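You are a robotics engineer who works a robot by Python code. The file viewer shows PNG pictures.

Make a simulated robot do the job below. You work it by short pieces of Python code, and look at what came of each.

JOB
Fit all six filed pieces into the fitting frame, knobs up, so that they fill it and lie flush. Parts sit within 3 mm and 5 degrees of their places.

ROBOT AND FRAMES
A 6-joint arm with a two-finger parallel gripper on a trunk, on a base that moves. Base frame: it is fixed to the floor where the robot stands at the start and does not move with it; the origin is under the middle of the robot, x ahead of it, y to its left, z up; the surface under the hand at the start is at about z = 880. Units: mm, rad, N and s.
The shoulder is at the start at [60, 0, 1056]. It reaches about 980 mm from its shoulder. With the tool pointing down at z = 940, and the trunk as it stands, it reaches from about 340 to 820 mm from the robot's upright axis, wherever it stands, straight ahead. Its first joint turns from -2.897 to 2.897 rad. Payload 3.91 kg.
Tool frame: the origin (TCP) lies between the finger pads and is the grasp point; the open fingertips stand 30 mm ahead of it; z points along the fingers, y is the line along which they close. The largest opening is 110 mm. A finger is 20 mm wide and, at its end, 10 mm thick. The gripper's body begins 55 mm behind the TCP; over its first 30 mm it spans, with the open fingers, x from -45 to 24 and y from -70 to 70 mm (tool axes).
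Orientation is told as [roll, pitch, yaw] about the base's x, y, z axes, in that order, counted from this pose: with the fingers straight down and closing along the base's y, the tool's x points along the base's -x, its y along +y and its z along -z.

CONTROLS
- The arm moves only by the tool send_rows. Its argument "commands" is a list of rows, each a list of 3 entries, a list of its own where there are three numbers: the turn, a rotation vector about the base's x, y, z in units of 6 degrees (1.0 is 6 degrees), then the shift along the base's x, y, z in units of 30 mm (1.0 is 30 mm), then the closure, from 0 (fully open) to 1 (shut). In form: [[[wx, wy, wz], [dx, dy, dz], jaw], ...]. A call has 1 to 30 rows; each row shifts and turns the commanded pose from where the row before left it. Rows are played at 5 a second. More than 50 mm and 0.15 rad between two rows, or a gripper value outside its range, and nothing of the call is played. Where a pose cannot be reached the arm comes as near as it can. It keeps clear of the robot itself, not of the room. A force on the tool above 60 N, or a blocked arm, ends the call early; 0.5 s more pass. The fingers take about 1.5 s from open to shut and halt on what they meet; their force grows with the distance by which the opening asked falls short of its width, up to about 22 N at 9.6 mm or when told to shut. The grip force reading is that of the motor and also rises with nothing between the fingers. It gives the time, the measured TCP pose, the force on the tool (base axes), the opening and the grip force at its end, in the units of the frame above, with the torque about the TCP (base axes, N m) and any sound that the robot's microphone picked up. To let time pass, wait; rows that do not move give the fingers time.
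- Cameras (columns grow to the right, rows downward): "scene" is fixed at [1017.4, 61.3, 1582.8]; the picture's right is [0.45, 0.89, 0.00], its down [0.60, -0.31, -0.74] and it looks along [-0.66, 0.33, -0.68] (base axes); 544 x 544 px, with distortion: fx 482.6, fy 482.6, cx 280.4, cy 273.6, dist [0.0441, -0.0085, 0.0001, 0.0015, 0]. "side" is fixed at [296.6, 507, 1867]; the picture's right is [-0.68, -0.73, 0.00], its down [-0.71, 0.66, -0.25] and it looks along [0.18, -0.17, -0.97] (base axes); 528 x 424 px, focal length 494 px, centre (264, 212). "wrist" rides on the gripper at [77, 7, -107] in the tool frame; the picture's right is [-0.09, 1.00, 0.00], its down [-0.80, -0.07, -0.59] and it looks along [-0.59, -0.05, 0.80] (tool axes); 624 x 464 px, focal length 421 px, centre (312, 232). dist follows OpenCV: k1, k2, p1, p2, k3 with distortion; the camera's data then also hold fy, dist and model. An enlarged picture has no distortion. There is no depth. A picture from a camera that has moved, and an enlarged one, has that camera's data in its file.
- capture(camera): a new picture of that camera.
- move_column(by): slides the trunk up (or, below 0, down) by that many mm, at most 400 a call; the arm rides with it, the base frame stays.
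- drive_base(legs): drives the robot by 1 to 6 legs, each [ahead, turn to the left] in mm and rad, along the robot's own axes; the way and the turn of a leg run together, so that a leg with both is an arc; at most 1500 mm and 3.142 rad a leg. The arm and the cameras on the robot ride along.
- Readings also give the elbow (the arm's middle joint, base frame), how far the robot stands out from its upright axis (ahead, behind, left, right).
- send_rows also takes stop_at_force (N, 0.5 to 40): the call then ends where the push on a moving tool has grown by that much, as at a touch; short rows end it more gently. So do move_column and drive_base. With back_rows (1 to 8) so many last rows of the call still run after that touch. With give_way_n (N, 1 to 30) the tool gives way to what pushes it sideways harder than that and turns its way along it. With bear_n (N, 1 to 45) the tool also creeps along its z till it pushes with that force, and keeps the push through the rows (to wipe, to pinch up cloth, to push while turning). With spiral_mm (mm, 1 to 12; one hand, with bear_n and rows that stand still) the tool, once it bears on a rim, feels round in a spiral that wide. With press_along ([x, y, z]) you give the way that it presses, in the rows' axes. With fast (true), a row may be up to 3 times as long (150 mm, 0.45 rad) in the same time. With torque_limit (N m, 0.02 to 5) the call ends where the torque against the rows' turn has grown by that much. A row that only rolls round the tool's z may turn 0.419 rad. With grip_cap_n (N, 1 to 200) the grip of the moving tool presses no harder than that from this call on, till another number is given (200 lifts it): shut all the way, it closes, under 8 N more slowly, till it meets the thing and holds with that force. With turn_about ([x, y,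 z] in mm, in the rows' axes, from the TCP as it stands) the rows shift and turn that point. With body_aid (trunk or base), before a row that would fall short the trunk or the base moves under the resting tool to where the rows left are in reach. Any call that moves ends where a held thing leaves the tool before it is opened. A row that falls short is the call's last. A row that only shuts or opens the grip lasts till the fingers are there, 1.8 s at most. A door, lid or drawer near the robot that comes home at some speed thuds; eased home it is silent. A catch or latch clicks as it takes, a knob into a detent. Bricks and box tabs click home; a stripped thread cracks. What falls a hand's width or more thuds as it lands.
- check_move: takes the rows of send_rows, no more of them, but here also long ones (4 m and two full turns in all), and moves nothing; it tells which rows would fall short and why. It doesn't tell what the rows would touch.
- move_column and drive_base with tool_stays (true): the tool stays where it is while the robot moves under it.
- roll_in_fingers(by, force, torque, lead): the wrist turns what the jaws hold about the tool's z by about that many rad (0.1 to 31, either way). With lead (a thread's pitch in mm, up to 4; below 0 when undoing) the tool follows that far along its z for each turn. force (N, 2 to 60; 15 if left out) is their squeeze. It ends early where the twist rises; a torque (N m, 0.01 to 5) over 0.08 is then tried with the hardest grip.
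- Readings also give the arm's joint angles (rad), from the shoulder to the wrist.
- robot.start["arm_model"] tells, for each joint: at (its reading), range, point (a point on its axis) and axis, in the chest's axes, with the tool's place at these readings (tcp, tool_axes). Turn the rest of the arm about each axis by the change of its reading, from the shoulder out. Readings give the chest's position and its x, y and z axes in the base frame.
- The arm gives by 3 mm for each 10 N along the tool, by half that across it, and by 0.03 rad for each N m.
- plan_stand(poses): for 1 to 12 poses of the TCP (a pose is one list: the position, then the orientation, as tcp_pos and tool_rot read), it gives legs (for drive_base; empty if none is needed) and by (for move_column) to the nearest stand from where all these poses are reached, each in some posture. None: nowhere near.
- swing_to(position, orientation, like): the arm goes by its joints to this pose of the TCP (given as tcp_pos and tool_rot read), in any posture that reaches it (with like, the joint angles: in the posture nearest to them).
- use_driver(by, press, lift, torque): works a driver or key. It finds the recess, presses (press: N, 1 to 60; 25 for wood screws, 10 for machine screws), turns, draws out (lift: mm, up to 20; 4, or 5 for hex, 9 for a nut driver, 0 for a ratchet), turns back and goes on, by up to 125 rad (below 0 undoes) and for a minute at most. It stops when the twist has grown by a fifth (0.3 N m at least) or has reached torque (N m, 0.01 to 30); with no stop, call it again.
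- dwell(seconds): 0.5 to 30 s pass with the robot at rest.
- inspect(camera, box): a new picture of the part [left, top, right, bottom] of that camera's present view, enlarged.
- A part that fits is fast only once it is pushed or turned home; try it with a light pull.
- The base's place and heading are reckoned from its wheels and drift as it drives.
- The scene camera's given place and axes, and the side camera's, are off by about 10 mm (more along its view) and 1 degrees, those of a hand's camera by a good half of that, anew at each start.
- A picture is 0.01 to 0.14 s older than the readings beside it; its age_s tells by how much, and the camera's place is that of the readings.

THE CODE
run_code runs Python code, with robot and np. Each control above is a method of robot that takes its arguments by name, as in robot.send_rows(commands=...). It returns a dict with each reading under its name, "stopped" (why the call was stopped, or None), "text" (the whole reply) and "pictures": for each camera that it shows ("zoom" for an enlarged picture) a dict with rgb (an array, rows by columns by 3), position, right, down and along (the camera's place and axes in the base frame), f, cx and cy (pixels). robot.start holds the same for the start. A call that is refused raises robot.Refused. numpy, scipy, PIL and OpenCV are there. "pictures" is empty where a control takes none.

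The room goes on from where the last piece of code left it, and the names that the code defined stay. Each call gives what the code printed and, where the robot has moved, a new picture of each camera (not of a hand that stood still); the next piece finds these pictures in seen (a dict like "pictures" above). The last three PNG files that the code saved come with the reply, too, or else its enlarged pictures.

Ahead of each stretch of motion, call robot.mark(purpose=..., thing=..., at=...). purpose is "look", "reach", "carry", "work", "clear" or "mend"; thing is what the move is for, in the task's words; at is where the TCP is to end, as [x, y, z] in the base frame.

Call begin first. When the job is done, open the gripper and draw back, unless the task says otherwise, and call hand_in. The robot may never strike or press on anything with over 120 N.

Request:
begin()

```text
The code runs in /workdir/runs/start0.
time_s: 0.0
tcp_pos: [425.6, 59.3, 1147.9]
tool_rot: [0.001, 0.001, -0.001]
contact_force: [-0.4, 0.3, 0.0]
wrist_torque: [0.01, -0.01, -0.01]
width: 110.3
grip_force: 0.1
joint angles: [-0.161, -0.063, 0.0, 2.018, 0.0, 1.187, 0.161]
elbow: [73.3, 4.2, 1456.2]
trunk travel left (down, up): [-481.0, 129.0]
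robot x, y, heading: [1.0, -0.5, -0.001]
stands out: [471.0, 260.0, 263.0, 263.0]
chest position: [0.9, -0.3, 1055.2]
chest axes: [[1.0, 0.0, 0.0], [0.0, 1.0, 0.0], [0.0, 0.0, 1.0]]
at 0 s; pictures: scene, wrist, side
```

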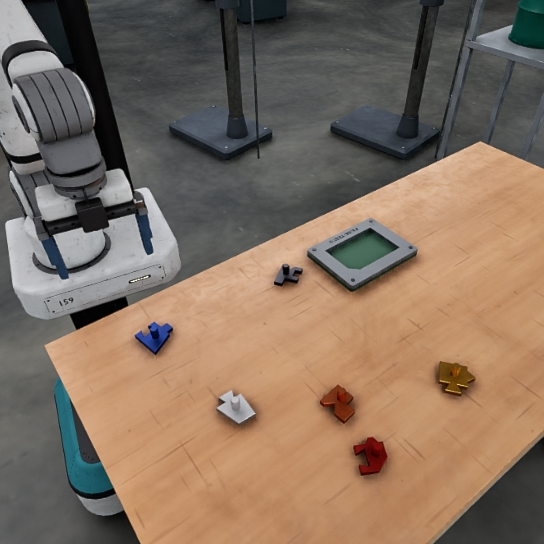

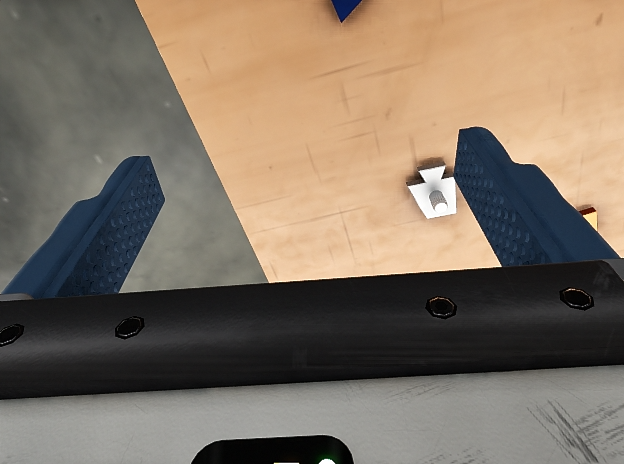

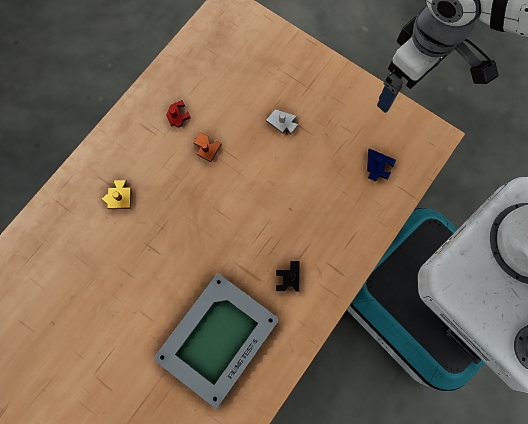

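```python
print(robot.start.keys())
for k,v in robot.start.items():
    if k not in('pictures',): print(k, v)
for c,p in robot.start['pictures'].items():
    print(c,{k:v for k,v in p.items() if k!='rgb'}, p['rgb'].shape)
r=robot.inspect(camera='side',box=[145,265,295,415])
print(r['text'])
print({k:v for k,v in r['pictures']['zoom'].items() if k!='rgb'}, r['pictures']['zoom']['rgb'].shape)
```

```text
dict_keys(['stopped', 'text', 'time_s', 'tcp_pos', 'tool_rot', 'contact_force', 'wrist_torque', 'width', 'grip_force', 'joint angles', 'elbow', 'trunk travel left (down, up)', 'robot x, y, heading', 'stands out', 'chest position', 'chest axes', 'pictures', 'arm_model'])
stopped None
text time_s: 0.0
tcp_pos: [425.6, 59.3, 1147.9]
tool_rot: [0.001, 0.001, -0.001]
contact_force: [-0.4, 0.3, 0.0]
wrist_torque: [0.01, -0.01, -0.01]
width: 110.3
grip_force: 0.1
joint angles: [-0.161, -0.063, 0.0, 2.018, 0.0, 1.187, 0.161]
elbow: [73.3, 4.2, 1456.2]
trunk travel left (down, up): [-481.0, 129.0]
robot x, y, heading: [1.0, -0.5, -0.001]
stands out: [471.0, 260.0, 263.0, 263.0]
chest position: [0.9, -0.3, 1055.2]
chest axes: [[1.0, 0.0, 0.0], [0.0, 1.0, 0.0], [0.0, 0.0, 1.0]]
time_s 0.0
tcp_pos [425.6, 59.3, 1147.9]
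tool_rot [0.001, 0.001, -0.001]
contact_force [-0.4, 0.3, 0.0]
wrist_torque [0.01, -0.01, -0.01]
width 110.3
grip_force 0.1
joint angles [-0.161, -0.063, 0.0, 2.018, 0.0, 1.187, 0.161]
elbow [73.3, 4.2, 1456.2]
trunk travel left (down, up) [-481.0, 129.0]
robot x, y, heading [1.0, -0.5, -0.001]
stands out [471.0, 260.0, 263.0, 263.0]
chest position [0.9, -0.3, 1055.2]
chest axes [[1.0, 0.0, 0.0], [0.0, 1.0, 0.0], [0.0, 0.0, 1.0]]
arm_model {'at': [-0.16127, -0.06213, 0.0, 2.01725, -0.00017, 1.18647, 0.16144], 'range': [[-2.86234, 2.86234], [-1.46608, 2.05949], [0.0, 0.0], [0.03491, 2.56563], [-2.86234, 2.86234], [-2.00713, 2.00713], [-3.00197, 3.00197]], 'point': [[60.0, 0.0, -159.8], [59.9, 0.0, 0.2], [52.6, -1.2, 119.9], [72.6, 2.0, 401.7], [195.0, 21.9, 392.4], [425.2, 59.4, 298.1], [425.2, 59.4, 228.1]], 'axis': [[0.0, 0.0, -1.0], [-0.1606, 0.987, 0.0], [0.0, 0.0, 0.0], [-0.1606, 0.987, 0.0], [0.915, 0.1489, -0.3749], [-0.1607, 0.987, -0.0001], [0.0001, 0.0, -1.0]], 'slides': [False, False, False, False, False, False, False], 'tcp': [425.2, 59.4, 93.1], 'tool_axes': [[-1.0, 0.0, -0.0001], [0.0, 1.0, 0.0], [0.0001, 0.0, -1.0]]}
scene {'position': array([1017.4,   61.3, 1582.8]), 'right': array([0.4522, 0.8919, 0.    ]), 'down': array([ 0.6034, -0.3059, -0.7364]), 'along': array([-0.6568,  0.333 , -0.6765]), 'f': 482.6, 'cx': 280.4, 'cy': 273.6, 'fy': 482.6, 'dist': array([ 0.0441, -0.0085,  0.0001,  0.0015,  0.    ]), 'model': 'radial', 'age_s': 0.023} (544, 544, 3)
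wrist {'position': array([ 348.3,   65.9, 1255.3]), 'right': array([ 8.87e-02,  9.96e-01, -3.00e-04]), 'down': array([ 0.8007, -0.0712,  0.5948]), 'along': array([ 0.5924, -0.053 , -0.8039]), 'f': 421.3, 'cx': 312.0, 'cy': 232.0, 'age_s': 0.037} (464, 624, 3)
side {'position': array([ 296.6,  507. , 1867. ]), 'right': array([-0.6833, -0.7301,  0.    ]), 'down': array([-0.7069,  0.6615, -0.2505]), 'along': array([ 0.1829, -0.1712, -0.9681]), 'f': 494.0, 'cx': 264.0, 'cy': 212.0, 'age_s': 0.019} (424, 528, 3)
2.83 times; it has an f, cx and cy of its own
{'position': array([ 296.6,  507. , 1867. ]), 'right': array([-0.6833, -0.7301,  0.    ]), 'down': array([-0.7069,  0.6615, -0.2505]), 'along': array([ 0.1829, -0.1712, -0.9681]), 'f': 1396.3, 'cx': 388.4, 'cy': -149.8, 'age_s': 0.019} (424, 528, 3)
at 0 s; pictures: 002_zoom.png
```

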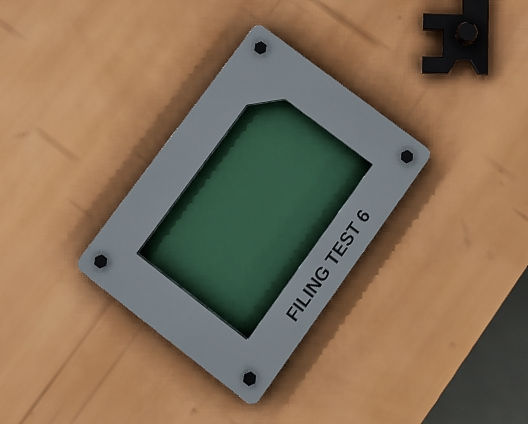

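```python
import cv2
from PIL import Image
side_px={'red':(178,114),'orange':(207,147),'white':(282,122),'blue':(380,164),'yellow':(118,195),'black':(288,277)}
scene_px={'red':(370,456),'orange':(338,404),'white':(237,407),'blue':(154,337),'yellow':(455,378),'black':(288,275)}
Z={}
for n,(u,v) in side_px.items():
    r=robot.inspect(camera='side',box=[u-44,v-35,u+44,v+35]); Z['side',n]=r['pictures']['zoom']
for n,(u,v) in scene_px.items():
    r=robot.inspect(camera='scene',box=[u-45,v-45,u+45,v+45]); Z['scene',n]=r['pictures']['zoom']
def tile(ims,nc):
    rows=[np.hstack(ims[i:i+nc]) for i in range(0,len(ims),nc)]
    return np.vstack(rows)
Image.fromarray(tile([Z['side',n]['rgb'] for n in side_px],3)).save('a.png')
Image.fromarray(tile([Z['scene',n]['rgb'] for n in side_px],3)).save('b.png')
```

```text
at 0 s; pictures: a.png, b.png
```

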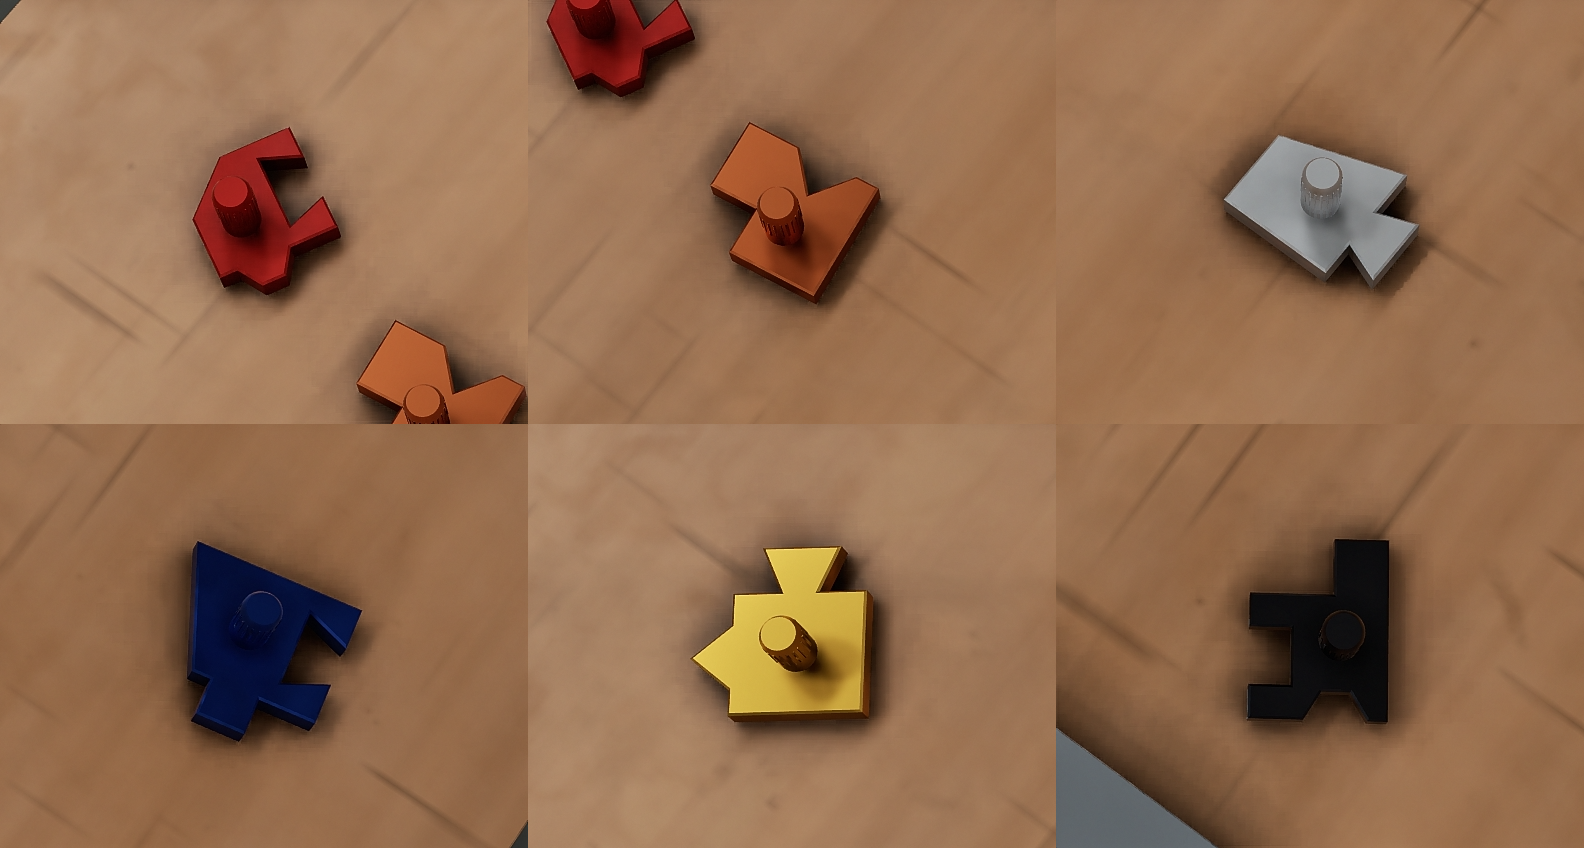

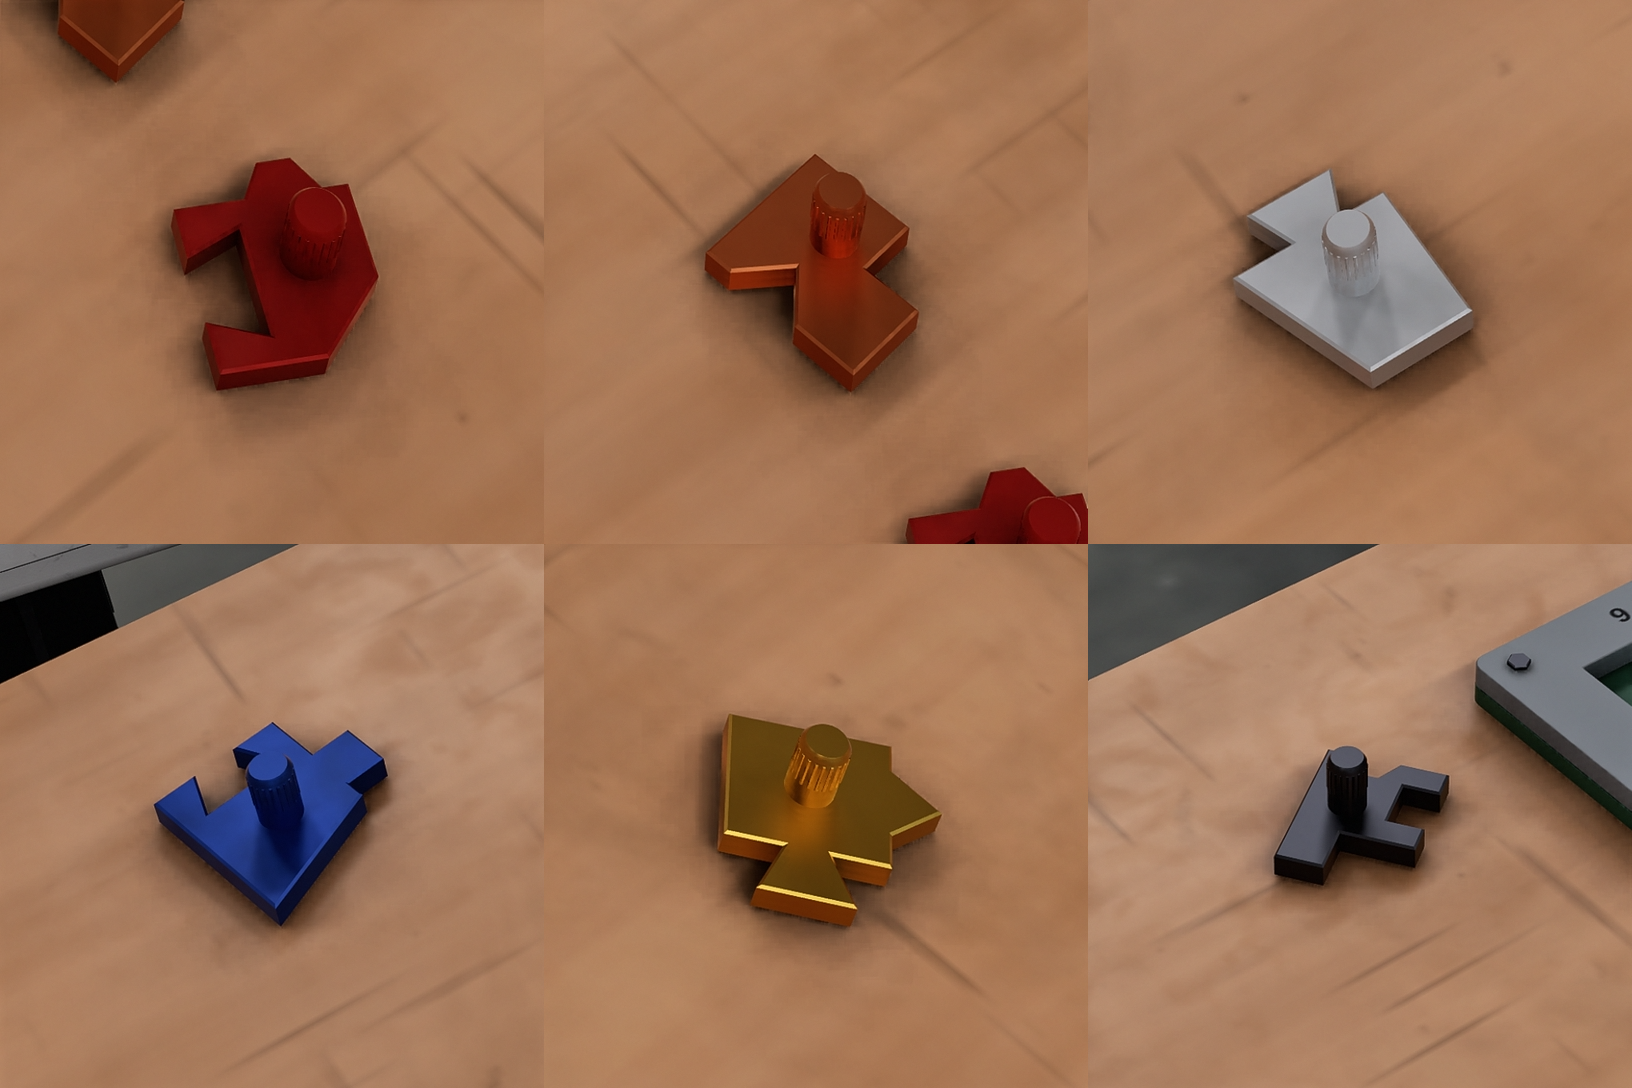

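```python
r=robot.inspect(camera='side',box=[160,295,274,387]); Z['side','frame']=r['pictures']['zoom']
r=robot.inspect(camera='scene',box=[302,195,422,315]); Z['scene','frame']=r['pictures']['zoom']
def up(im,k): return cv2.resize(im,None,fx=k,fy=k,interpolation=cv2.INTER_CUBIC)
Image.fromarray(up(Z['side','frame']['rgb'],2)).save('a.png')
Image.fromarray(up(Z['scene','frame']['rgb'],2)).save('b.png')
for k,p in Z.items(): print(k,p['f'],p['cx'],p['cy'])
r=robot.inspect(camera='wrist',box=[380,150,484,228]); Z['wrist0','white']=r['pictures']['zoom']
Image.fromarray(up(r['pictures']['zoom']['rgb'],2)).save('c.png')
```

```text
('side', 'red') 2963.8 780.0 800.0
('side', 'orange') 2963.8 606.0 602.0
('side', 'white') 2963.8 156.0 752.0
('side', 'blue') 2963.8 -432.0 500.0
('side', 'yellow') 2963.8 1140.0 314.0
('side', 'black') 2963.8 120.0 -178.0
('scene', 'red') 2933.5 -267.4 -826.8
('scene', 'orange') 2925.5 -75.4 -514.7
('scene', 'white') 2922.9 534.5 -532.3
('scene', 'blue') 2925.5 1035.7 -111.1
('scene', 'yellow') 2933.5 -778.6 -357.3
('scene', 'black') 2917.5 226.2 263.5
('side', 'frame') 2276.5 480.6 -382.5
('scene', 'frame') 2191.1 -97.0 356.1
at 0 s; pictures: a.png, b.png, c.png
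```

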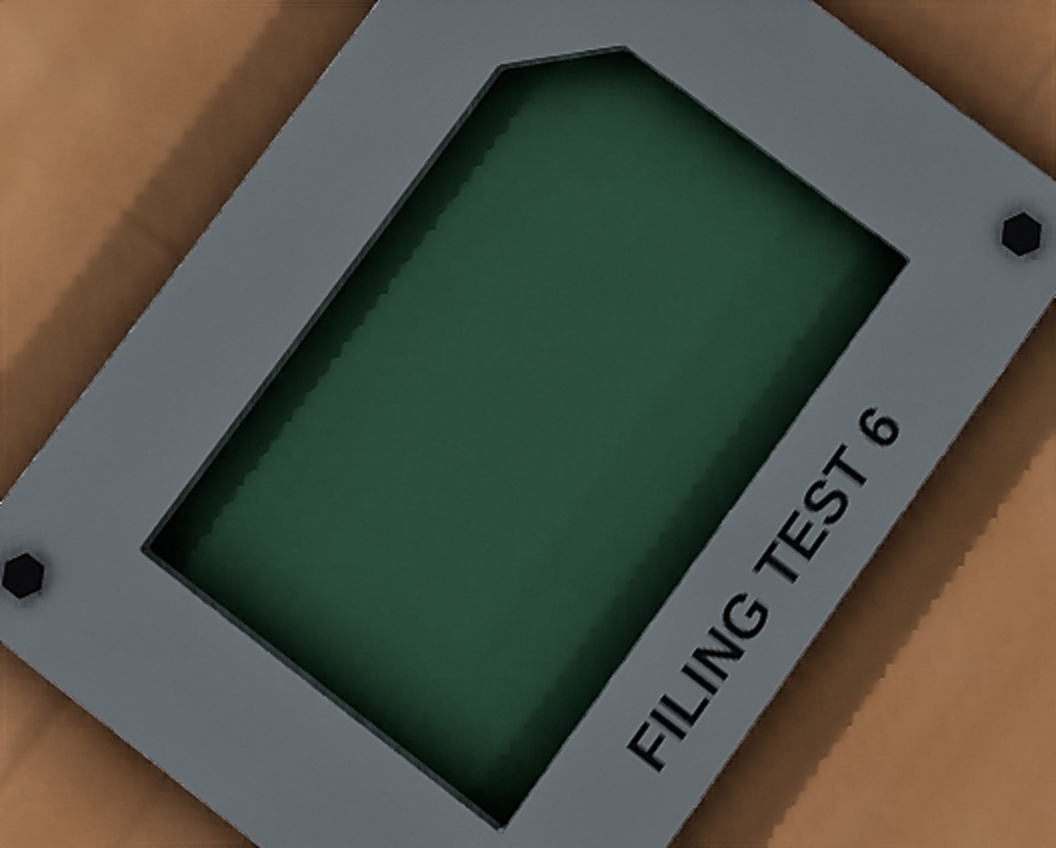

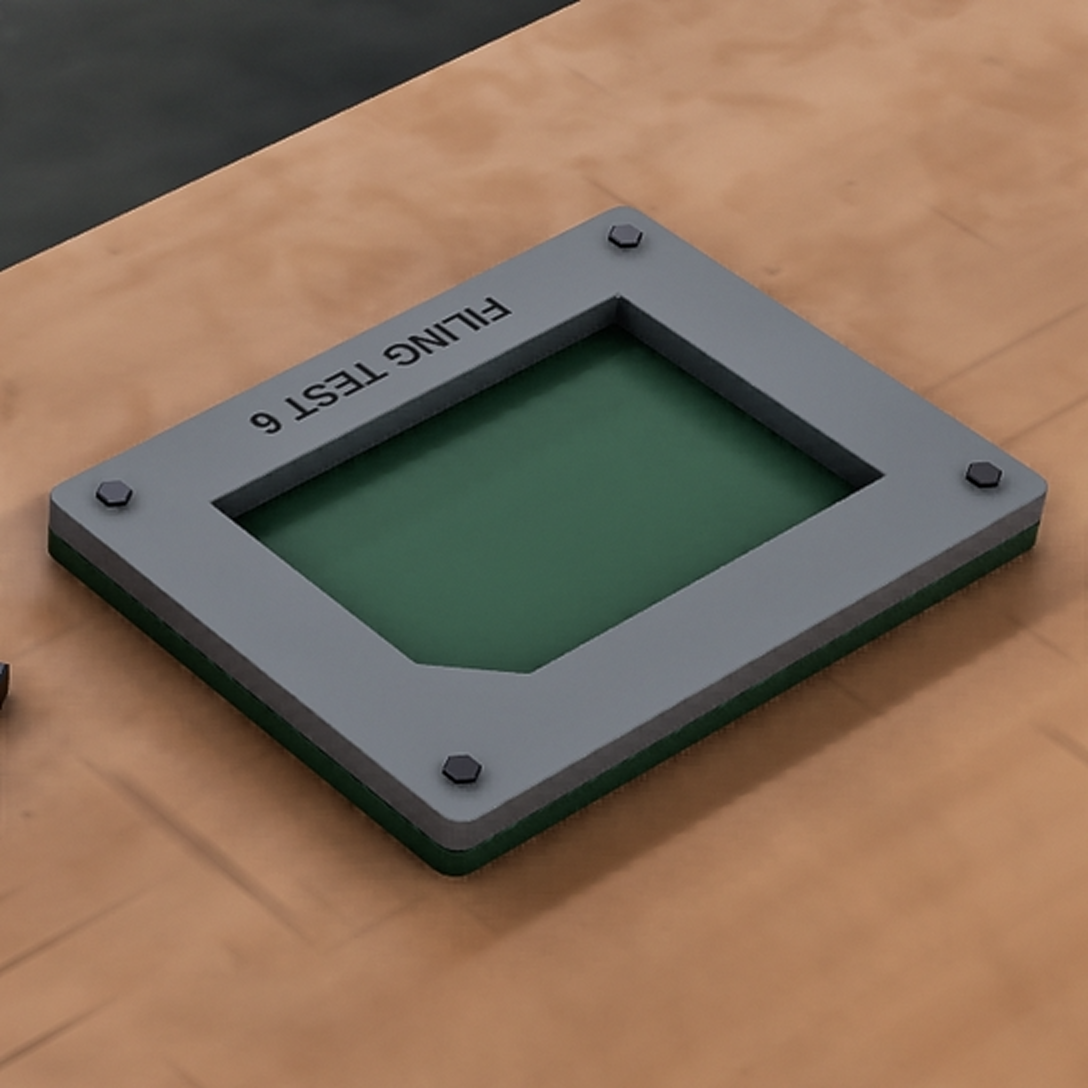

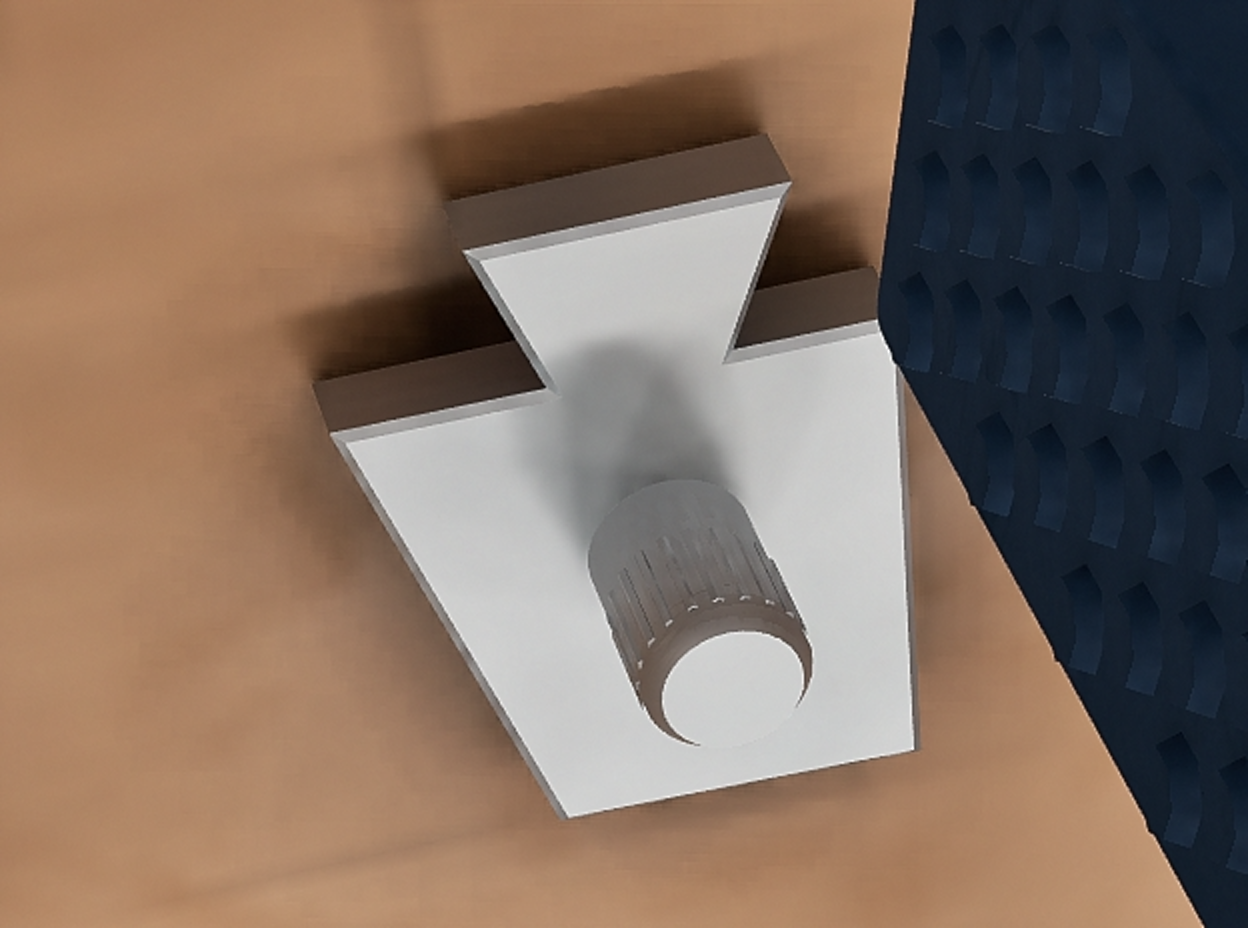

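```python
from scipy.spatial.transform import Rotation as Rot
from scipy.optimize import least_squares
from scipy.ndimage import map_coordinates, gaussian_filter
def camR(p):
    M=np.array([p['right'],p['down'],p['along']],float)
    U,_,Vt=np.linalg.svd(M); return U@Vt
def proj(p,X):
    X=np.atleast_2d(X); c=(X-p['position'])@camR(p).T
    return np.c_[p['f']*c[:,0]/c[:,2]+p['cx'],p['f']*c[:,1]/c[:,2]+p['cy']]
def ray(p,uv):
    uv=np.atleast_2d(uv).astype(float)
    d=np.c_[(uv[:,0]-p['cx'])/p['f'],(uv[:,1]-p['cy'])/p['f'],np.ones(len(uv))]@camR(p)
    return d/np.linalg.norm(d,axis=1)[:,None]
def onz(p,uv,z):
    d=ray(p,uv); t=(z-p['position'][2])/d[:,2]
    return p['position']+d*t[:,None]
def tri(obs):
    A=np.zeros((3,3));b=np.zeros(3)
    for p,uv in obs:
        d=ray(p,uv)[0];M=np.eye(3)-np.outer(d,d);A+=M;b+=M@p['position']
    X=np.linalg.solve(A,b)
    return X,[np.linalg.norm(np.cross(X-p['position'],ray(p,uv)[0])) for p,uv in obs]
print(tri([(Z['side','white'],(1322-1056,173)),(Z['scene','white'],(1348-1088,229)),(Z['wrist0','white'],(733/2,689/2))]))
print(tri([(Z['side','white'],(1418-1056,225)),(Z['scene','white'],(1330-1088,170)),(Z['wrist0','white'],(792/2,182/2))]))
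print(tri([(Z['side','frame'],(910/2,260/2)),(Z['scene','frame'],(211/2,502/2))]))
print(tri([(Z['side','yellow'],(778-528,634-424)),(Z['scene','yellow'],(825-544,742-544))]))
def rect(p,c,z,half=45,s=6):
    # top view: image right = -y , image up = +x
    n=int(2*half*s); g=(np.arange(n)+.5)/s-half
    A,B=np.meshgrid(g,g)
    X=np.c_[(c[0]+A).ravel(),(c[1]-B).ravel(),np.full(A.size,z)]
    uv=proj(p,X)-0.5
    return cv2.remap(p['rgb'],uv[:,0].reshape(n,n).astype('f4'),uv[:,1].reshape(n,n).astype('f4'),cv2.INTER_CUBIC)
C0={}
ims=[]
for n in side_px:
    C0[n]=onz(Z['side',n],(264,212),888)[0]; print(n,C0[n])
    im=rect(Z['side',n],C0[n],888)
    if n in('black','blue'): im=(255*(im/255.)**0.55).astype('u1')
    ims.append(im)
Image.fromarray(tile(ims,3)).save('a.png')
print(onz(Z['side','frame'],np.array([(910,260),(625,45),(499,66),(141,549),(501,830)])/2,896))
```

```text
(array([596.67606283, 177.93378288, 910.85006161]), [np.float64(12.480891295019848), np.float64(14.530142544726093), np.float64(11.338562291187534)])
(array([561.92521433, 176.62723729, 900.49352892]), [np.float64(24.05836363080634), np.float64(23.02010933223408), np.float64(16.22660803440263)])
(array([332.74960474, 503.97545565, 907.70366684]), [np.float64(12.149288749732893), np.float64(12.149288749732941)])
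(array([707.69640229, 536.90047792, 923.72276161]), [np.float64(7.166417709401514), np.float64(7.1664177094014105)])
red [767.85904491 320.13005072 888.        ]
orange [667.99261847 324.8637477  888.        ]
white [600.96091136 169.17689361 888.        ]
blue [391.12458719  84.88207982 888.        ]
yellow [714.10045698 529.29822461 888.        ]
black [352.03335483 390.02457774 888.        ]
[[326.40501006 493.68240438 896.        ]
 [399.76966828 507.39785939 896.        ]
 [414.64014882 529.67174779 896.        ]
 [391.78406528 648.16611401 896.        ]
 [300.58680689 630.55344727 896.        ]]
at 0 s; pictures: a.png
```

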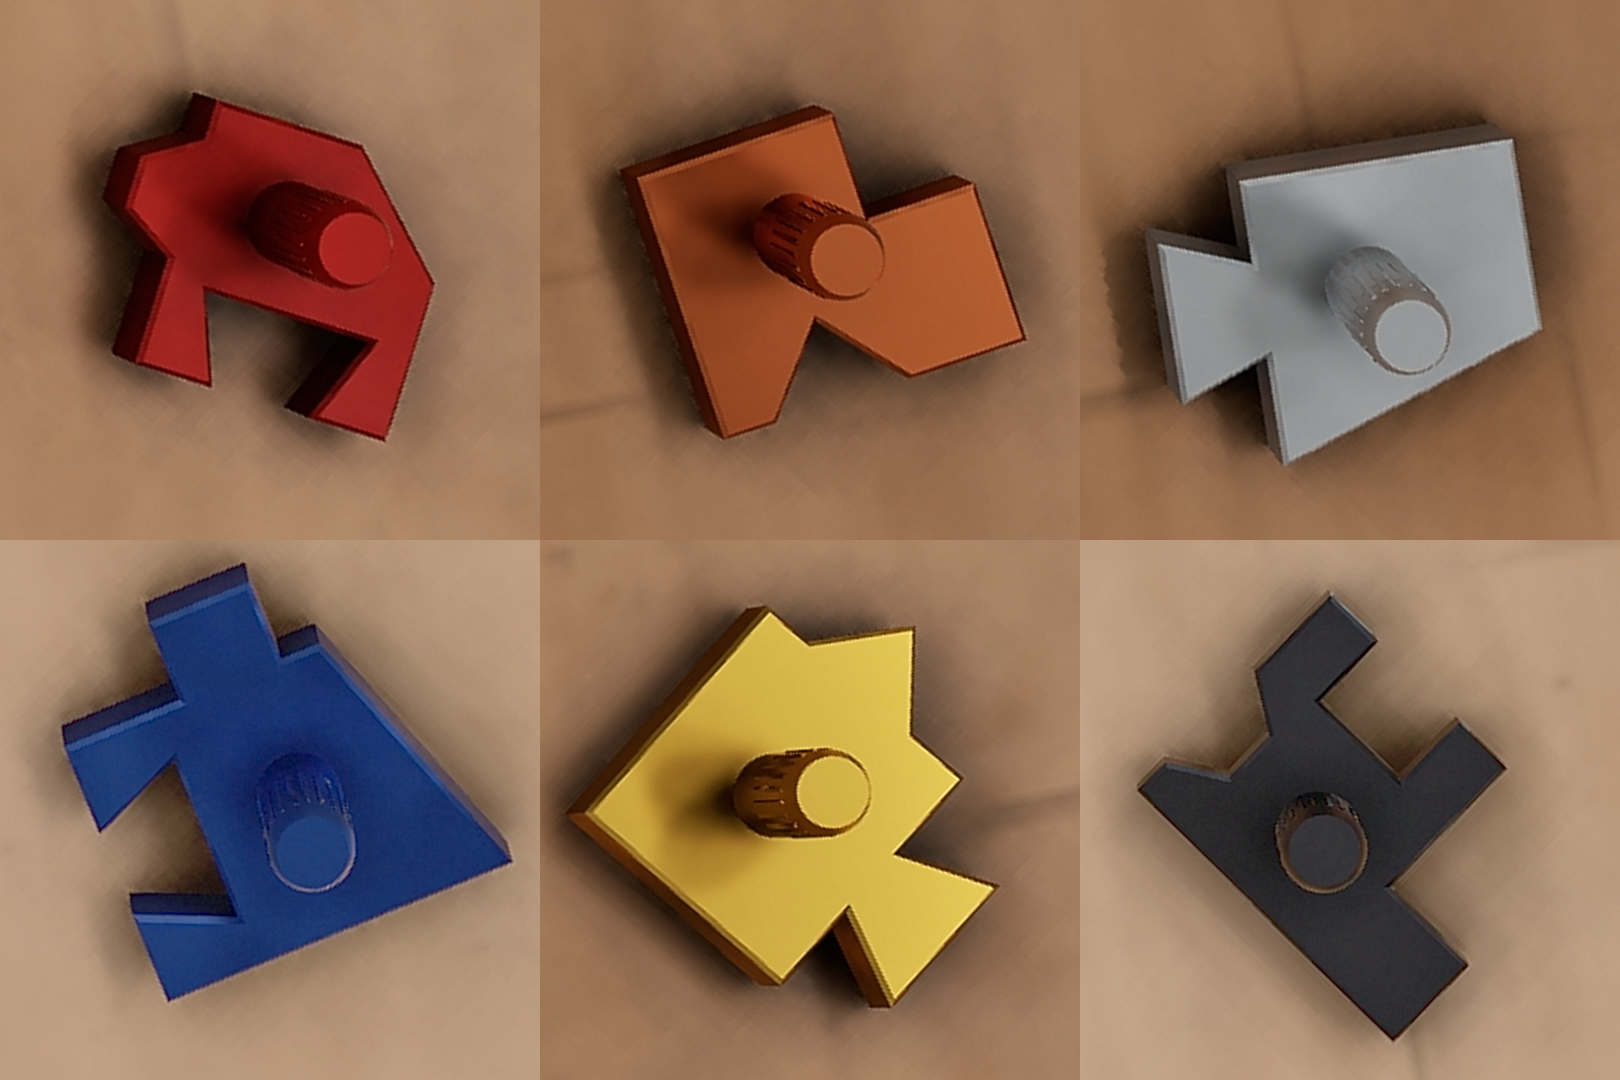

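```python
S=robot.start['pictures']
print('table',onz(S['side'],[(464,133),(270,424),(252,0),(207,0),(0,236)],880))
for n in C0:
    print(n, robot.plan_stand(poses=[[C0[n][0],C0[n][1],922,0,0,0]])['text'])
poses=[[C0[n][0],C0[n][1],z,0,0,0] for n in ('red','yellow','blue','black') for z in (922,980)]+[[360,570,930,0,0,0]]
print(robot.plan_stand(poses=poses))
r=robot.inspect(camera='side',box=[290,170,528,424]); Z['side','base']=r['pictures']['zoom']
r=robot.inspect(camera='scene',box=[0,160,300,544]); Z['scene','base']=r['pictures']['zoom']
Image.fromarray(up(Z['side','base']['rgb'],2)).save('a.png')
Image.fromarray(up(Z['scene','base']['rgb'],2)).save('b.png')
```

```text
table [[ 317.12428751 -101.94840363  880.        ]
 [ 178.45599592  602.2779941   880.        ]
 [ 873.29394435    5.43705263  880.        ]
 [ 944.6779074    81.71650543  880.        ]
 [ 813.8331265   759.86750233  880.        ]]
red legs: [[0.0, -0.464], [670.8, 0.0], [0.0, 0.726]]
by: 0.0
orange legs: [[0.0, -1.571], [-225.0, 0.0], [0.0, 1.571]]
by: 0.0
white legs: []
by: 0.0
blue legs: []
by: 0.0
yellow legs: [[0.0, -1.571], [-450.0, 0.0], [0.0, 1.833]]
by: 0.0
black legs: []
by: 0.0
{'stopped': None, 'text': 'legs: [[0.0, -1.571], [-300.0, 0.0], [0.0, 1.571]]\nby: 100.0', 'legs': [[0.0, -1.571], [-300.0, 0.0], [0.0, 1.571]], 'by': 100.0, 'pictures': {}}
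at 0 s; pictures: scene, wrist, side, a.png, b.png
```

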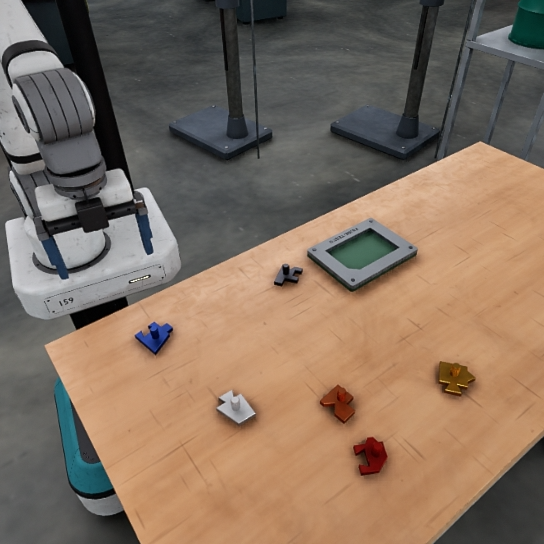

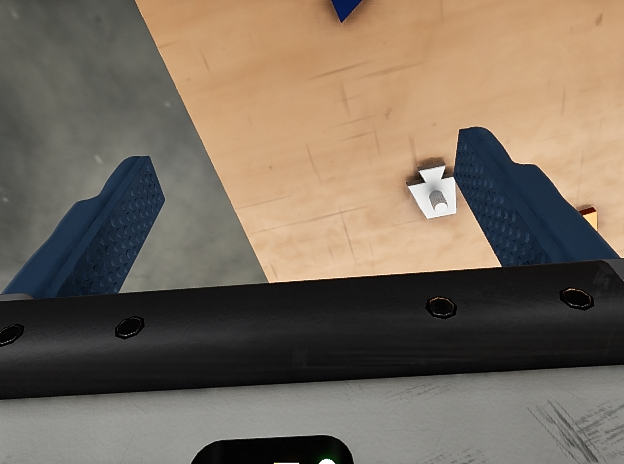

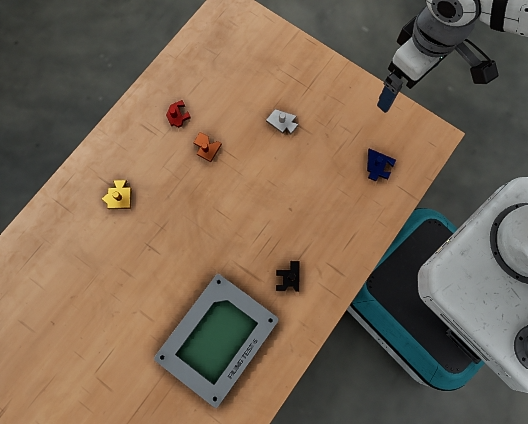

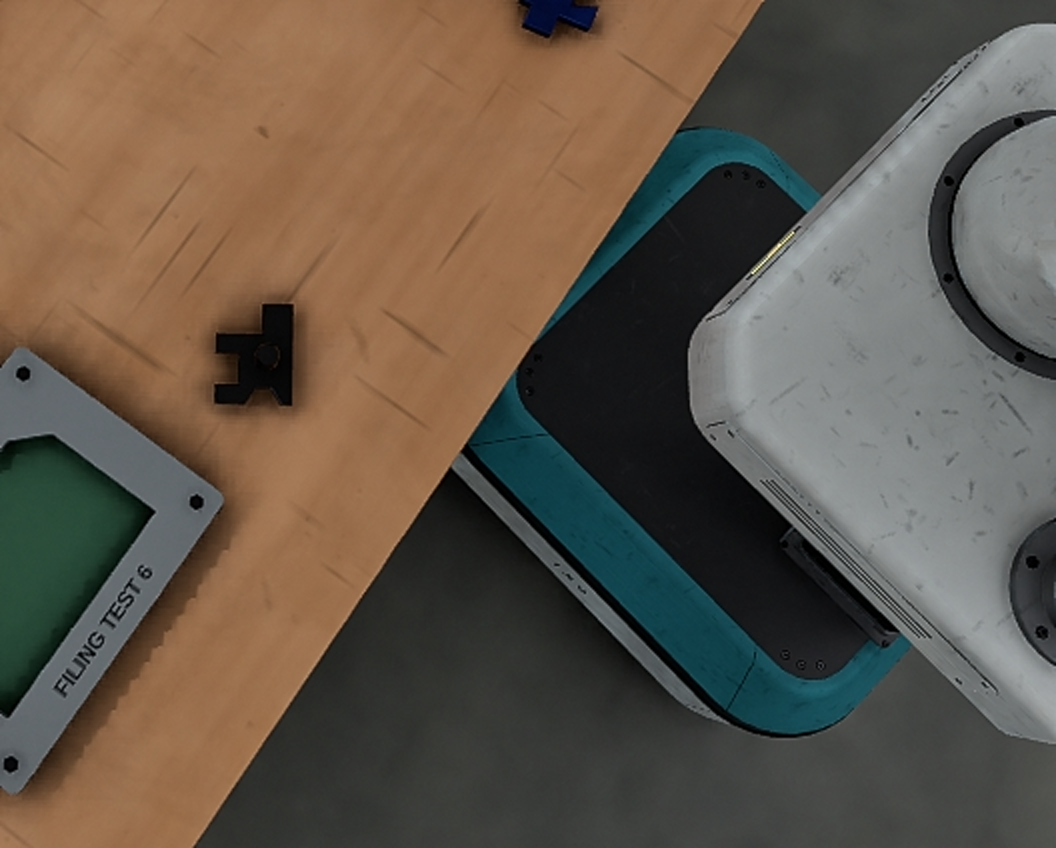

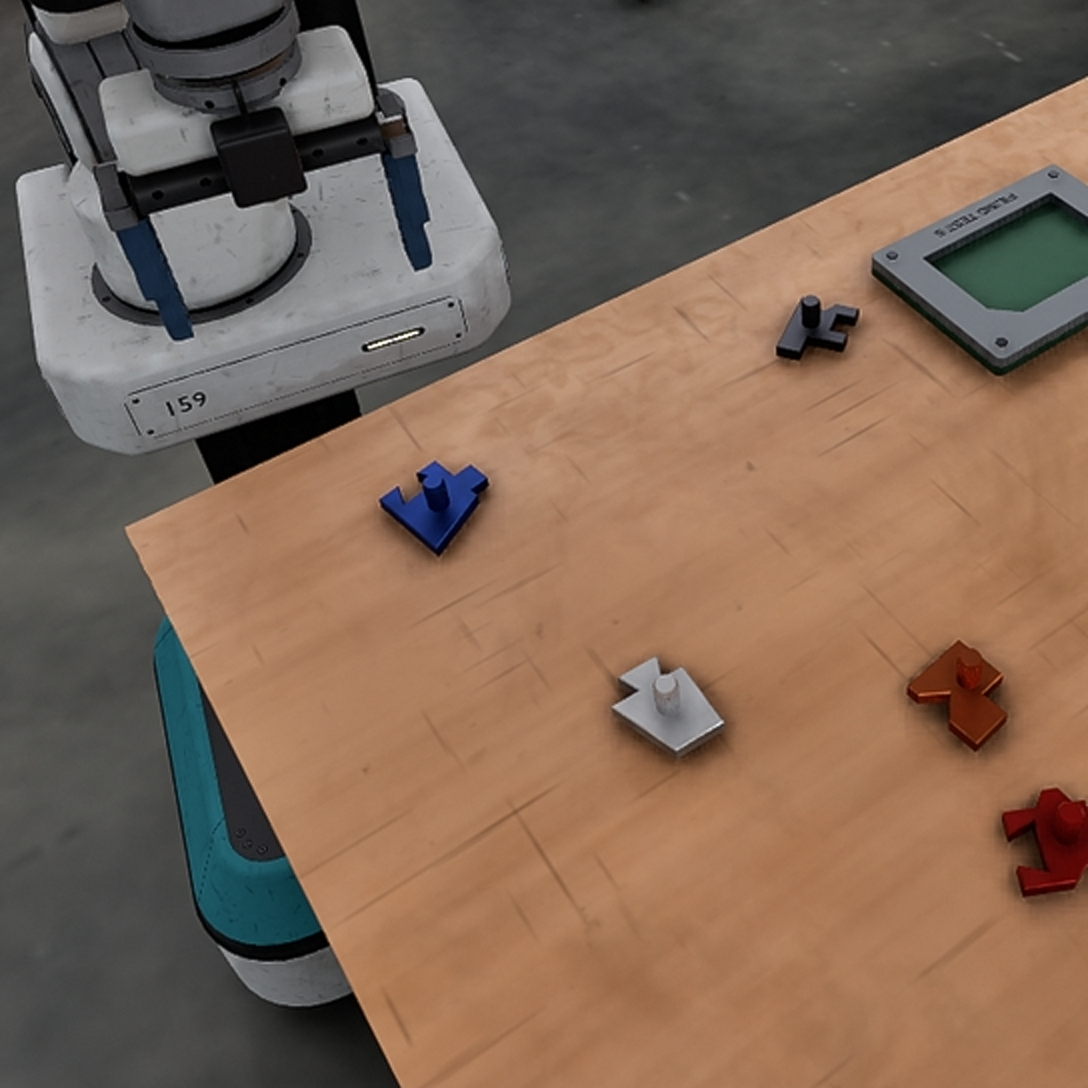

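```python
ps,pc=Z['side','base'],Z['scene','base']
print('led',tri([(ps,(773/2,253/2)),(pc,(393/2,339/2))]))
print('chest outline side z=880',onz(ps,np.array([(690,350),(692,420),(705,445),(1005,735),(700,325),(950,65),(1020,25)])/2,875))
print('ring',onz(ps,np.array([(1018,122),(948,181),(948,277),(1018,356)])/2,900))
print('base outline',onz(ps,np.array([(470,450),(735,725),(780,738),(830,725),(860,700),(690,128),(760,140)])/2,200))
print('table scene',onz(pc,np.array([(126,527),(1088,77),(400,1088)])/2,880))
print('floor things',onz(S['scene'],[(170,130),(228,160),(272,135),(330,130),(405,160),(70,65),(440,160)],0))
print('chest scene', onz(pc,np.array([(130,453),(480,345)])/2,800))
```

```text
led (array([187.65001247, 123.64229137, 866.48160101]), [np.float64(13.807890870327387), np.float64(13.807890870327382)])
chest outline side z=880 [[ 176.99539446  194.30239643  875.        ]
 [ 147.99028293  224.28373789  875.        ]
 [ 132.80086531  229.51997799  875.        ]
 [ -93.36759408  225.60719906  875.        ]
 [ 183.08387976  178.71606768  875.        ]
 [ 186.54553459  -57.74156723  875.        ]
 [ 173.46755888 -110.43465402  875.        ]]
ring [[137.58630665 -45.82650467 900.        ]
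 [142.73579567  13.50528552 900.        ]
 [104.76892099  58.4365592  900.        ]
 [ 46.33440178  64.48751277 900.        ]]
base outline [[ 177.91515321  215.19690511  200.        ]
 [-176.46293257  215.66145394  200.        ]
 [-213.70370405  193.05021268  200.        ]
 [-238.54264586  149.32621973  200.        ]
 [-243.1861558   111.14027259  200.        ]
 [ 252.75312212 -190.43264216  200.        ]
 [ 194.03769808 -234.19655606  200.        ]]
table scene [[312.44725756 -67.68324443 880.        ]
 [154.6495635  805.57389656 880.        ]
 [724.1093575    2.07789886 880.        ]]
floor things [[-2234.74294095   822.6046338      0.        ]
 [-1649.93450533  1030.70986604     0.        ]
 [-1834.81787785  1440.95541336     0.        ]
 [-1715.97291287  1845.87273764     0.        ]
 [-1128.25156147  2059.71777844     0.        ]
 [-3908.32347708   398.84266328     0.        ]
 [-1025.09314805  2263.19543644     0.        ]]
chest scene [[158.04671554 -70.04166879 800.        ]
 [162.81640494 203.48747645 800.        ]]
at 0 s; pictures: none, as the robot has not moved
```

```python
p0=np.array(robot.start['tcp_pos'])
for R_ in (290,320,690,720,740,755,765):
  for z in (920,980):
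    t=np.array([60+R_*np.cos(.3),R_*np.sin(.3),z])
    r=robot.check_move(commands=[[[0,0,0],list((t-p0)/30),0]])
    print(R_,z,r['text'].replace('\n',' | '))
r=robot.inspect(camera='scene',box=[400,400,544,544])
im=r['pictures']['zoom']['rgb']
r=robot.inspect(camera='scene',box=[0,330,214,544])
Image.fromarray((255*(np.hstack([im,r['pictures']['zoom']['rgb']])/255.)**0.5).astype('u1')).save('a.png')
```

```text
290 920 every row is in reach
290 980 every row is in reach
320 920 every row is in reach
320 980 every row is in reach
690 920 every row is in reach
690 980 every row is in reach
720 920 every row is in reach
720 980 every row is in reach
740 920 every row is in reach
740 980 every row is in reach
755 920 every row is in reach
755 980 every row is in reach
765 920 every row is in reach
765 980 every row is in reach
at 0 s; pictures: scene, wrist, side, a.png
```

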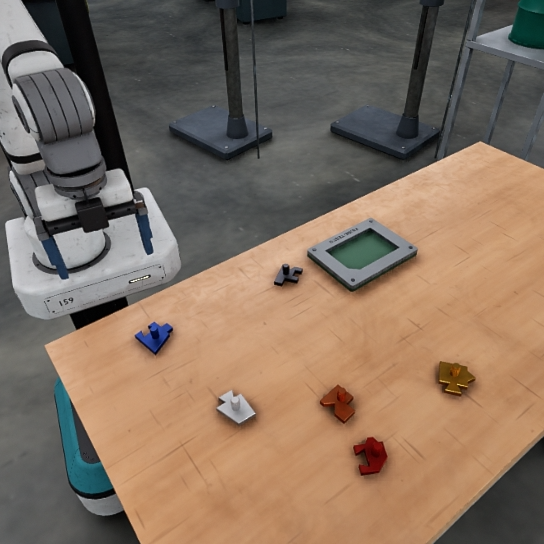

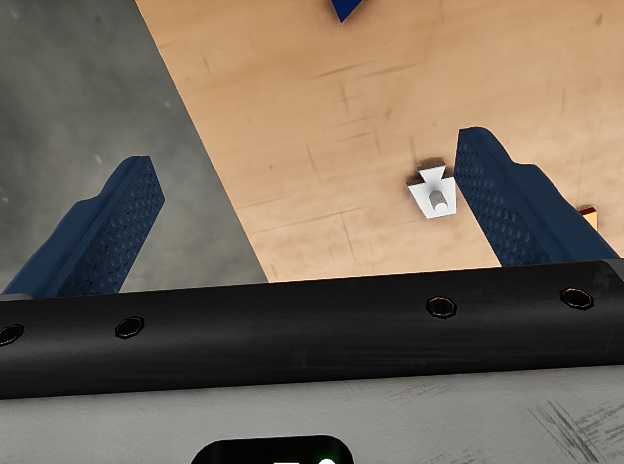

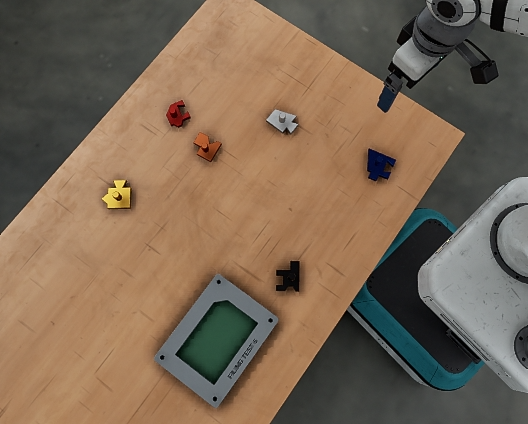

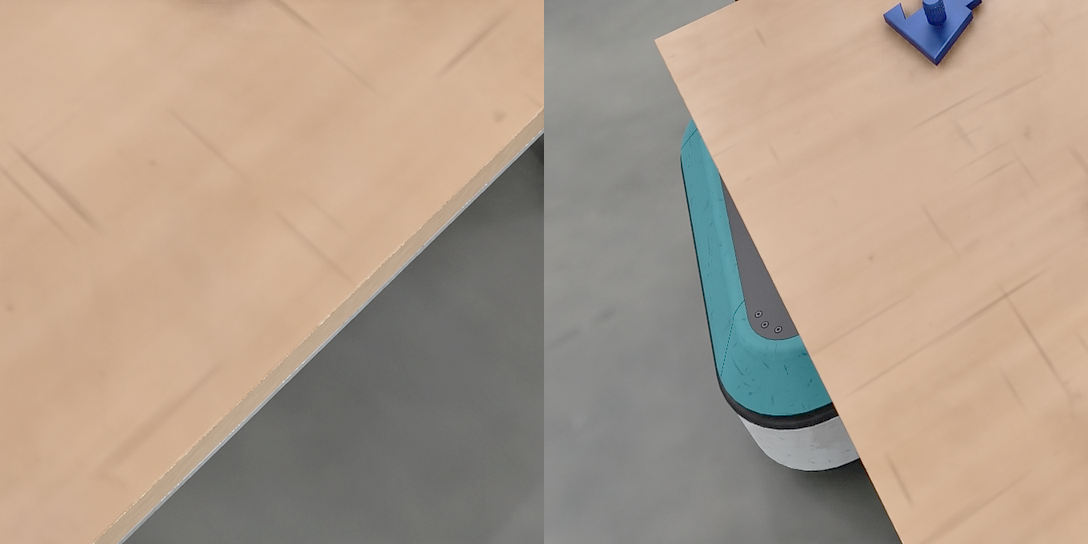

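```python
src=r'''
import numpy as np, cv2
from scipy.spatial.transform import Rotation as Rot
from scipy.special import erf
from matplotlib.path import Path as _P
'''
from scipy.special import erf
def rv(w): return cv2.Rodrigues(np.asarray(w,float).reshape(3,1))[0]
def Rz(a): c,s=np.cos(a),np.sin(a); return np.array([[c,-s,0],[s,c,0],[0,0,1.]])
def inpoly(P,Q):
    x,y=Q[...,0],Q[...,1]; r=np.zeros(x.shape,bool)
    for a,b in zip(P,np.roll(P,-1,0)):
        if a[1]!=b[1]: r^=((a[1]>y)!=(b[1]>y))&(x<(b[0]-a[0])*(y-a[1])/(b[1]-a[1])+a[0])
    return r
def normals(P):  # clockwise polygon -> outward
    d=np.roll(P,-1,0)-P; d=d/np.linalg.norm(d,axis=1)[:,None]; return np.c_[-d[:,1],d[:,0]]
def offs(P,o):
    n=normals(P); m=np.roll(n,1,0); return P+o*(n+m)/(1+(n*m).sum(1))[:,None]
clicks={'red':((0,0),(288,220),-61.2,[(217,99),(362,146),(435,284),(386,441),(308,416),(374,341),(205,287),(212,387),(134,363),(168,256),(127,205),(141,155),(203,139)]),
'orange':((540,0),(795,237),-97.2,[(636,177),(833,113),(866,218),(974,183),(1026,339),(909,378),(815,319),(777,421),(724,438)]),
'white':((1080,0),(1368,288),-178.2,[(1513,138),(1543,329),(1284,465),(1270,352),(1184,405),(1158,241),(1252,262),(1241,179)]),
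'blue':((0,540),(298,797),-101.3,[(512,861),(168,1001),(134,915),(238,917),(175,760),(100,831),(64,746),(180,702),(148,622),(248,584),(280,660),(320,645)]),
'yellow':((540,540),(777,795),-37.8,[(781,985),(587,814),(768,606),(808,642),(915,627),(913,735),(963,778),(897,853),(998,885),(892,1007),(849,905)]),
'black':((1080,540),(1318,834),145.3,[(1394,1041),(1139,790),(1166,762),(1229,777),(1268,736),(1255,672),(1330,594),(1378,641),(1322,702),(1402,780),(1459,720),(1506,768),(1392,888),(1468,965)])}
names=list(clicks)
PAR={};PRI={}
def addp(k,v,sig,mean=None):
    PAR[k]=np.array(v,float).ravel().copy(); PRI[k]=(PAR[k].copy() if mean is None else np.array(mean,float),np.broadcast_to(np.array(sig,float),PAR[k].shape).copy())
for n,(o,kb,dl,pts) in clicks.items():
    f=lambda q:(np.array(q,float)-o-270)/6*[1,-1]
    P=(f(pts)-f(kb)); yaw=np.radians(10.8-dl)
    addp('sh_'+n,P@Rz(yaw)[:2,:2],1.5)
    addp('t_'+n,[*(C0[n][:2]+f(kb)),yaw],[50,50,.1])
addp('cam_side',np.zeros(6),[10,10,15,.017,.017,.017]);addp('cam_scene',np.zeros(6),[10,10,15,.017,.017,.017]);addp('cam_wrist',np.zeros(6),[5,5,7,.01,.01,.01])
addp('g',[880,8,0.8,22,6.0],[10,2,.3,4,1])   # table z, thickness, chamfer, knob height, knob top radius
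addp('fr',[326.4,493.7,np.radians(10.8)],[50,50,.1])
addp('fg',[93,139.4,18.6,16,26,8],[3,3,3,3,5,2])  # W,L,cut,top height,border,depth
VIEW={}
def addview(k,p,cam,stop=None):
    VIEW[k]=dict(p=p,cam=cam,stop=stop,R=camR(p),pos=np.array(p['position'],float),img=p['rgb'].astype('f4'))
    if stop and 's_'+stop not in PAR: addp('s_'+stop,np.zeros(6),[.25,.25,.25,.001,.001,.001])
for k,p in Z.items():
    if k[1]!='base': addview(k,p,'wrist' if k[0]=='wrist0' else k[0],'w0' if k[0]=='wrist0' else None)
TD=np.diag([-1.,1,-1])
def toolR(r): return Rot.from_euler('xyz',r['tool_rot']).as_matrix()@TD
pw=robot.start['pictures']['wrist']; Rt=toolR(robot.start)
print(Rt.T@(pw['position']-robot.start['tcp_pos'])); print(camR(pw)@Rt)
```

```text
[  77.41392268    6.63001607 -107.31606339]
[[-0.08773822  0.99614286  0.00118752]
 [-0.80020321 -0.06977016 -0.59565673]
 [-0.59327635 -0.05321212  0.80323823]]
at 0 s; pictures: none, as the robot has not moved
```

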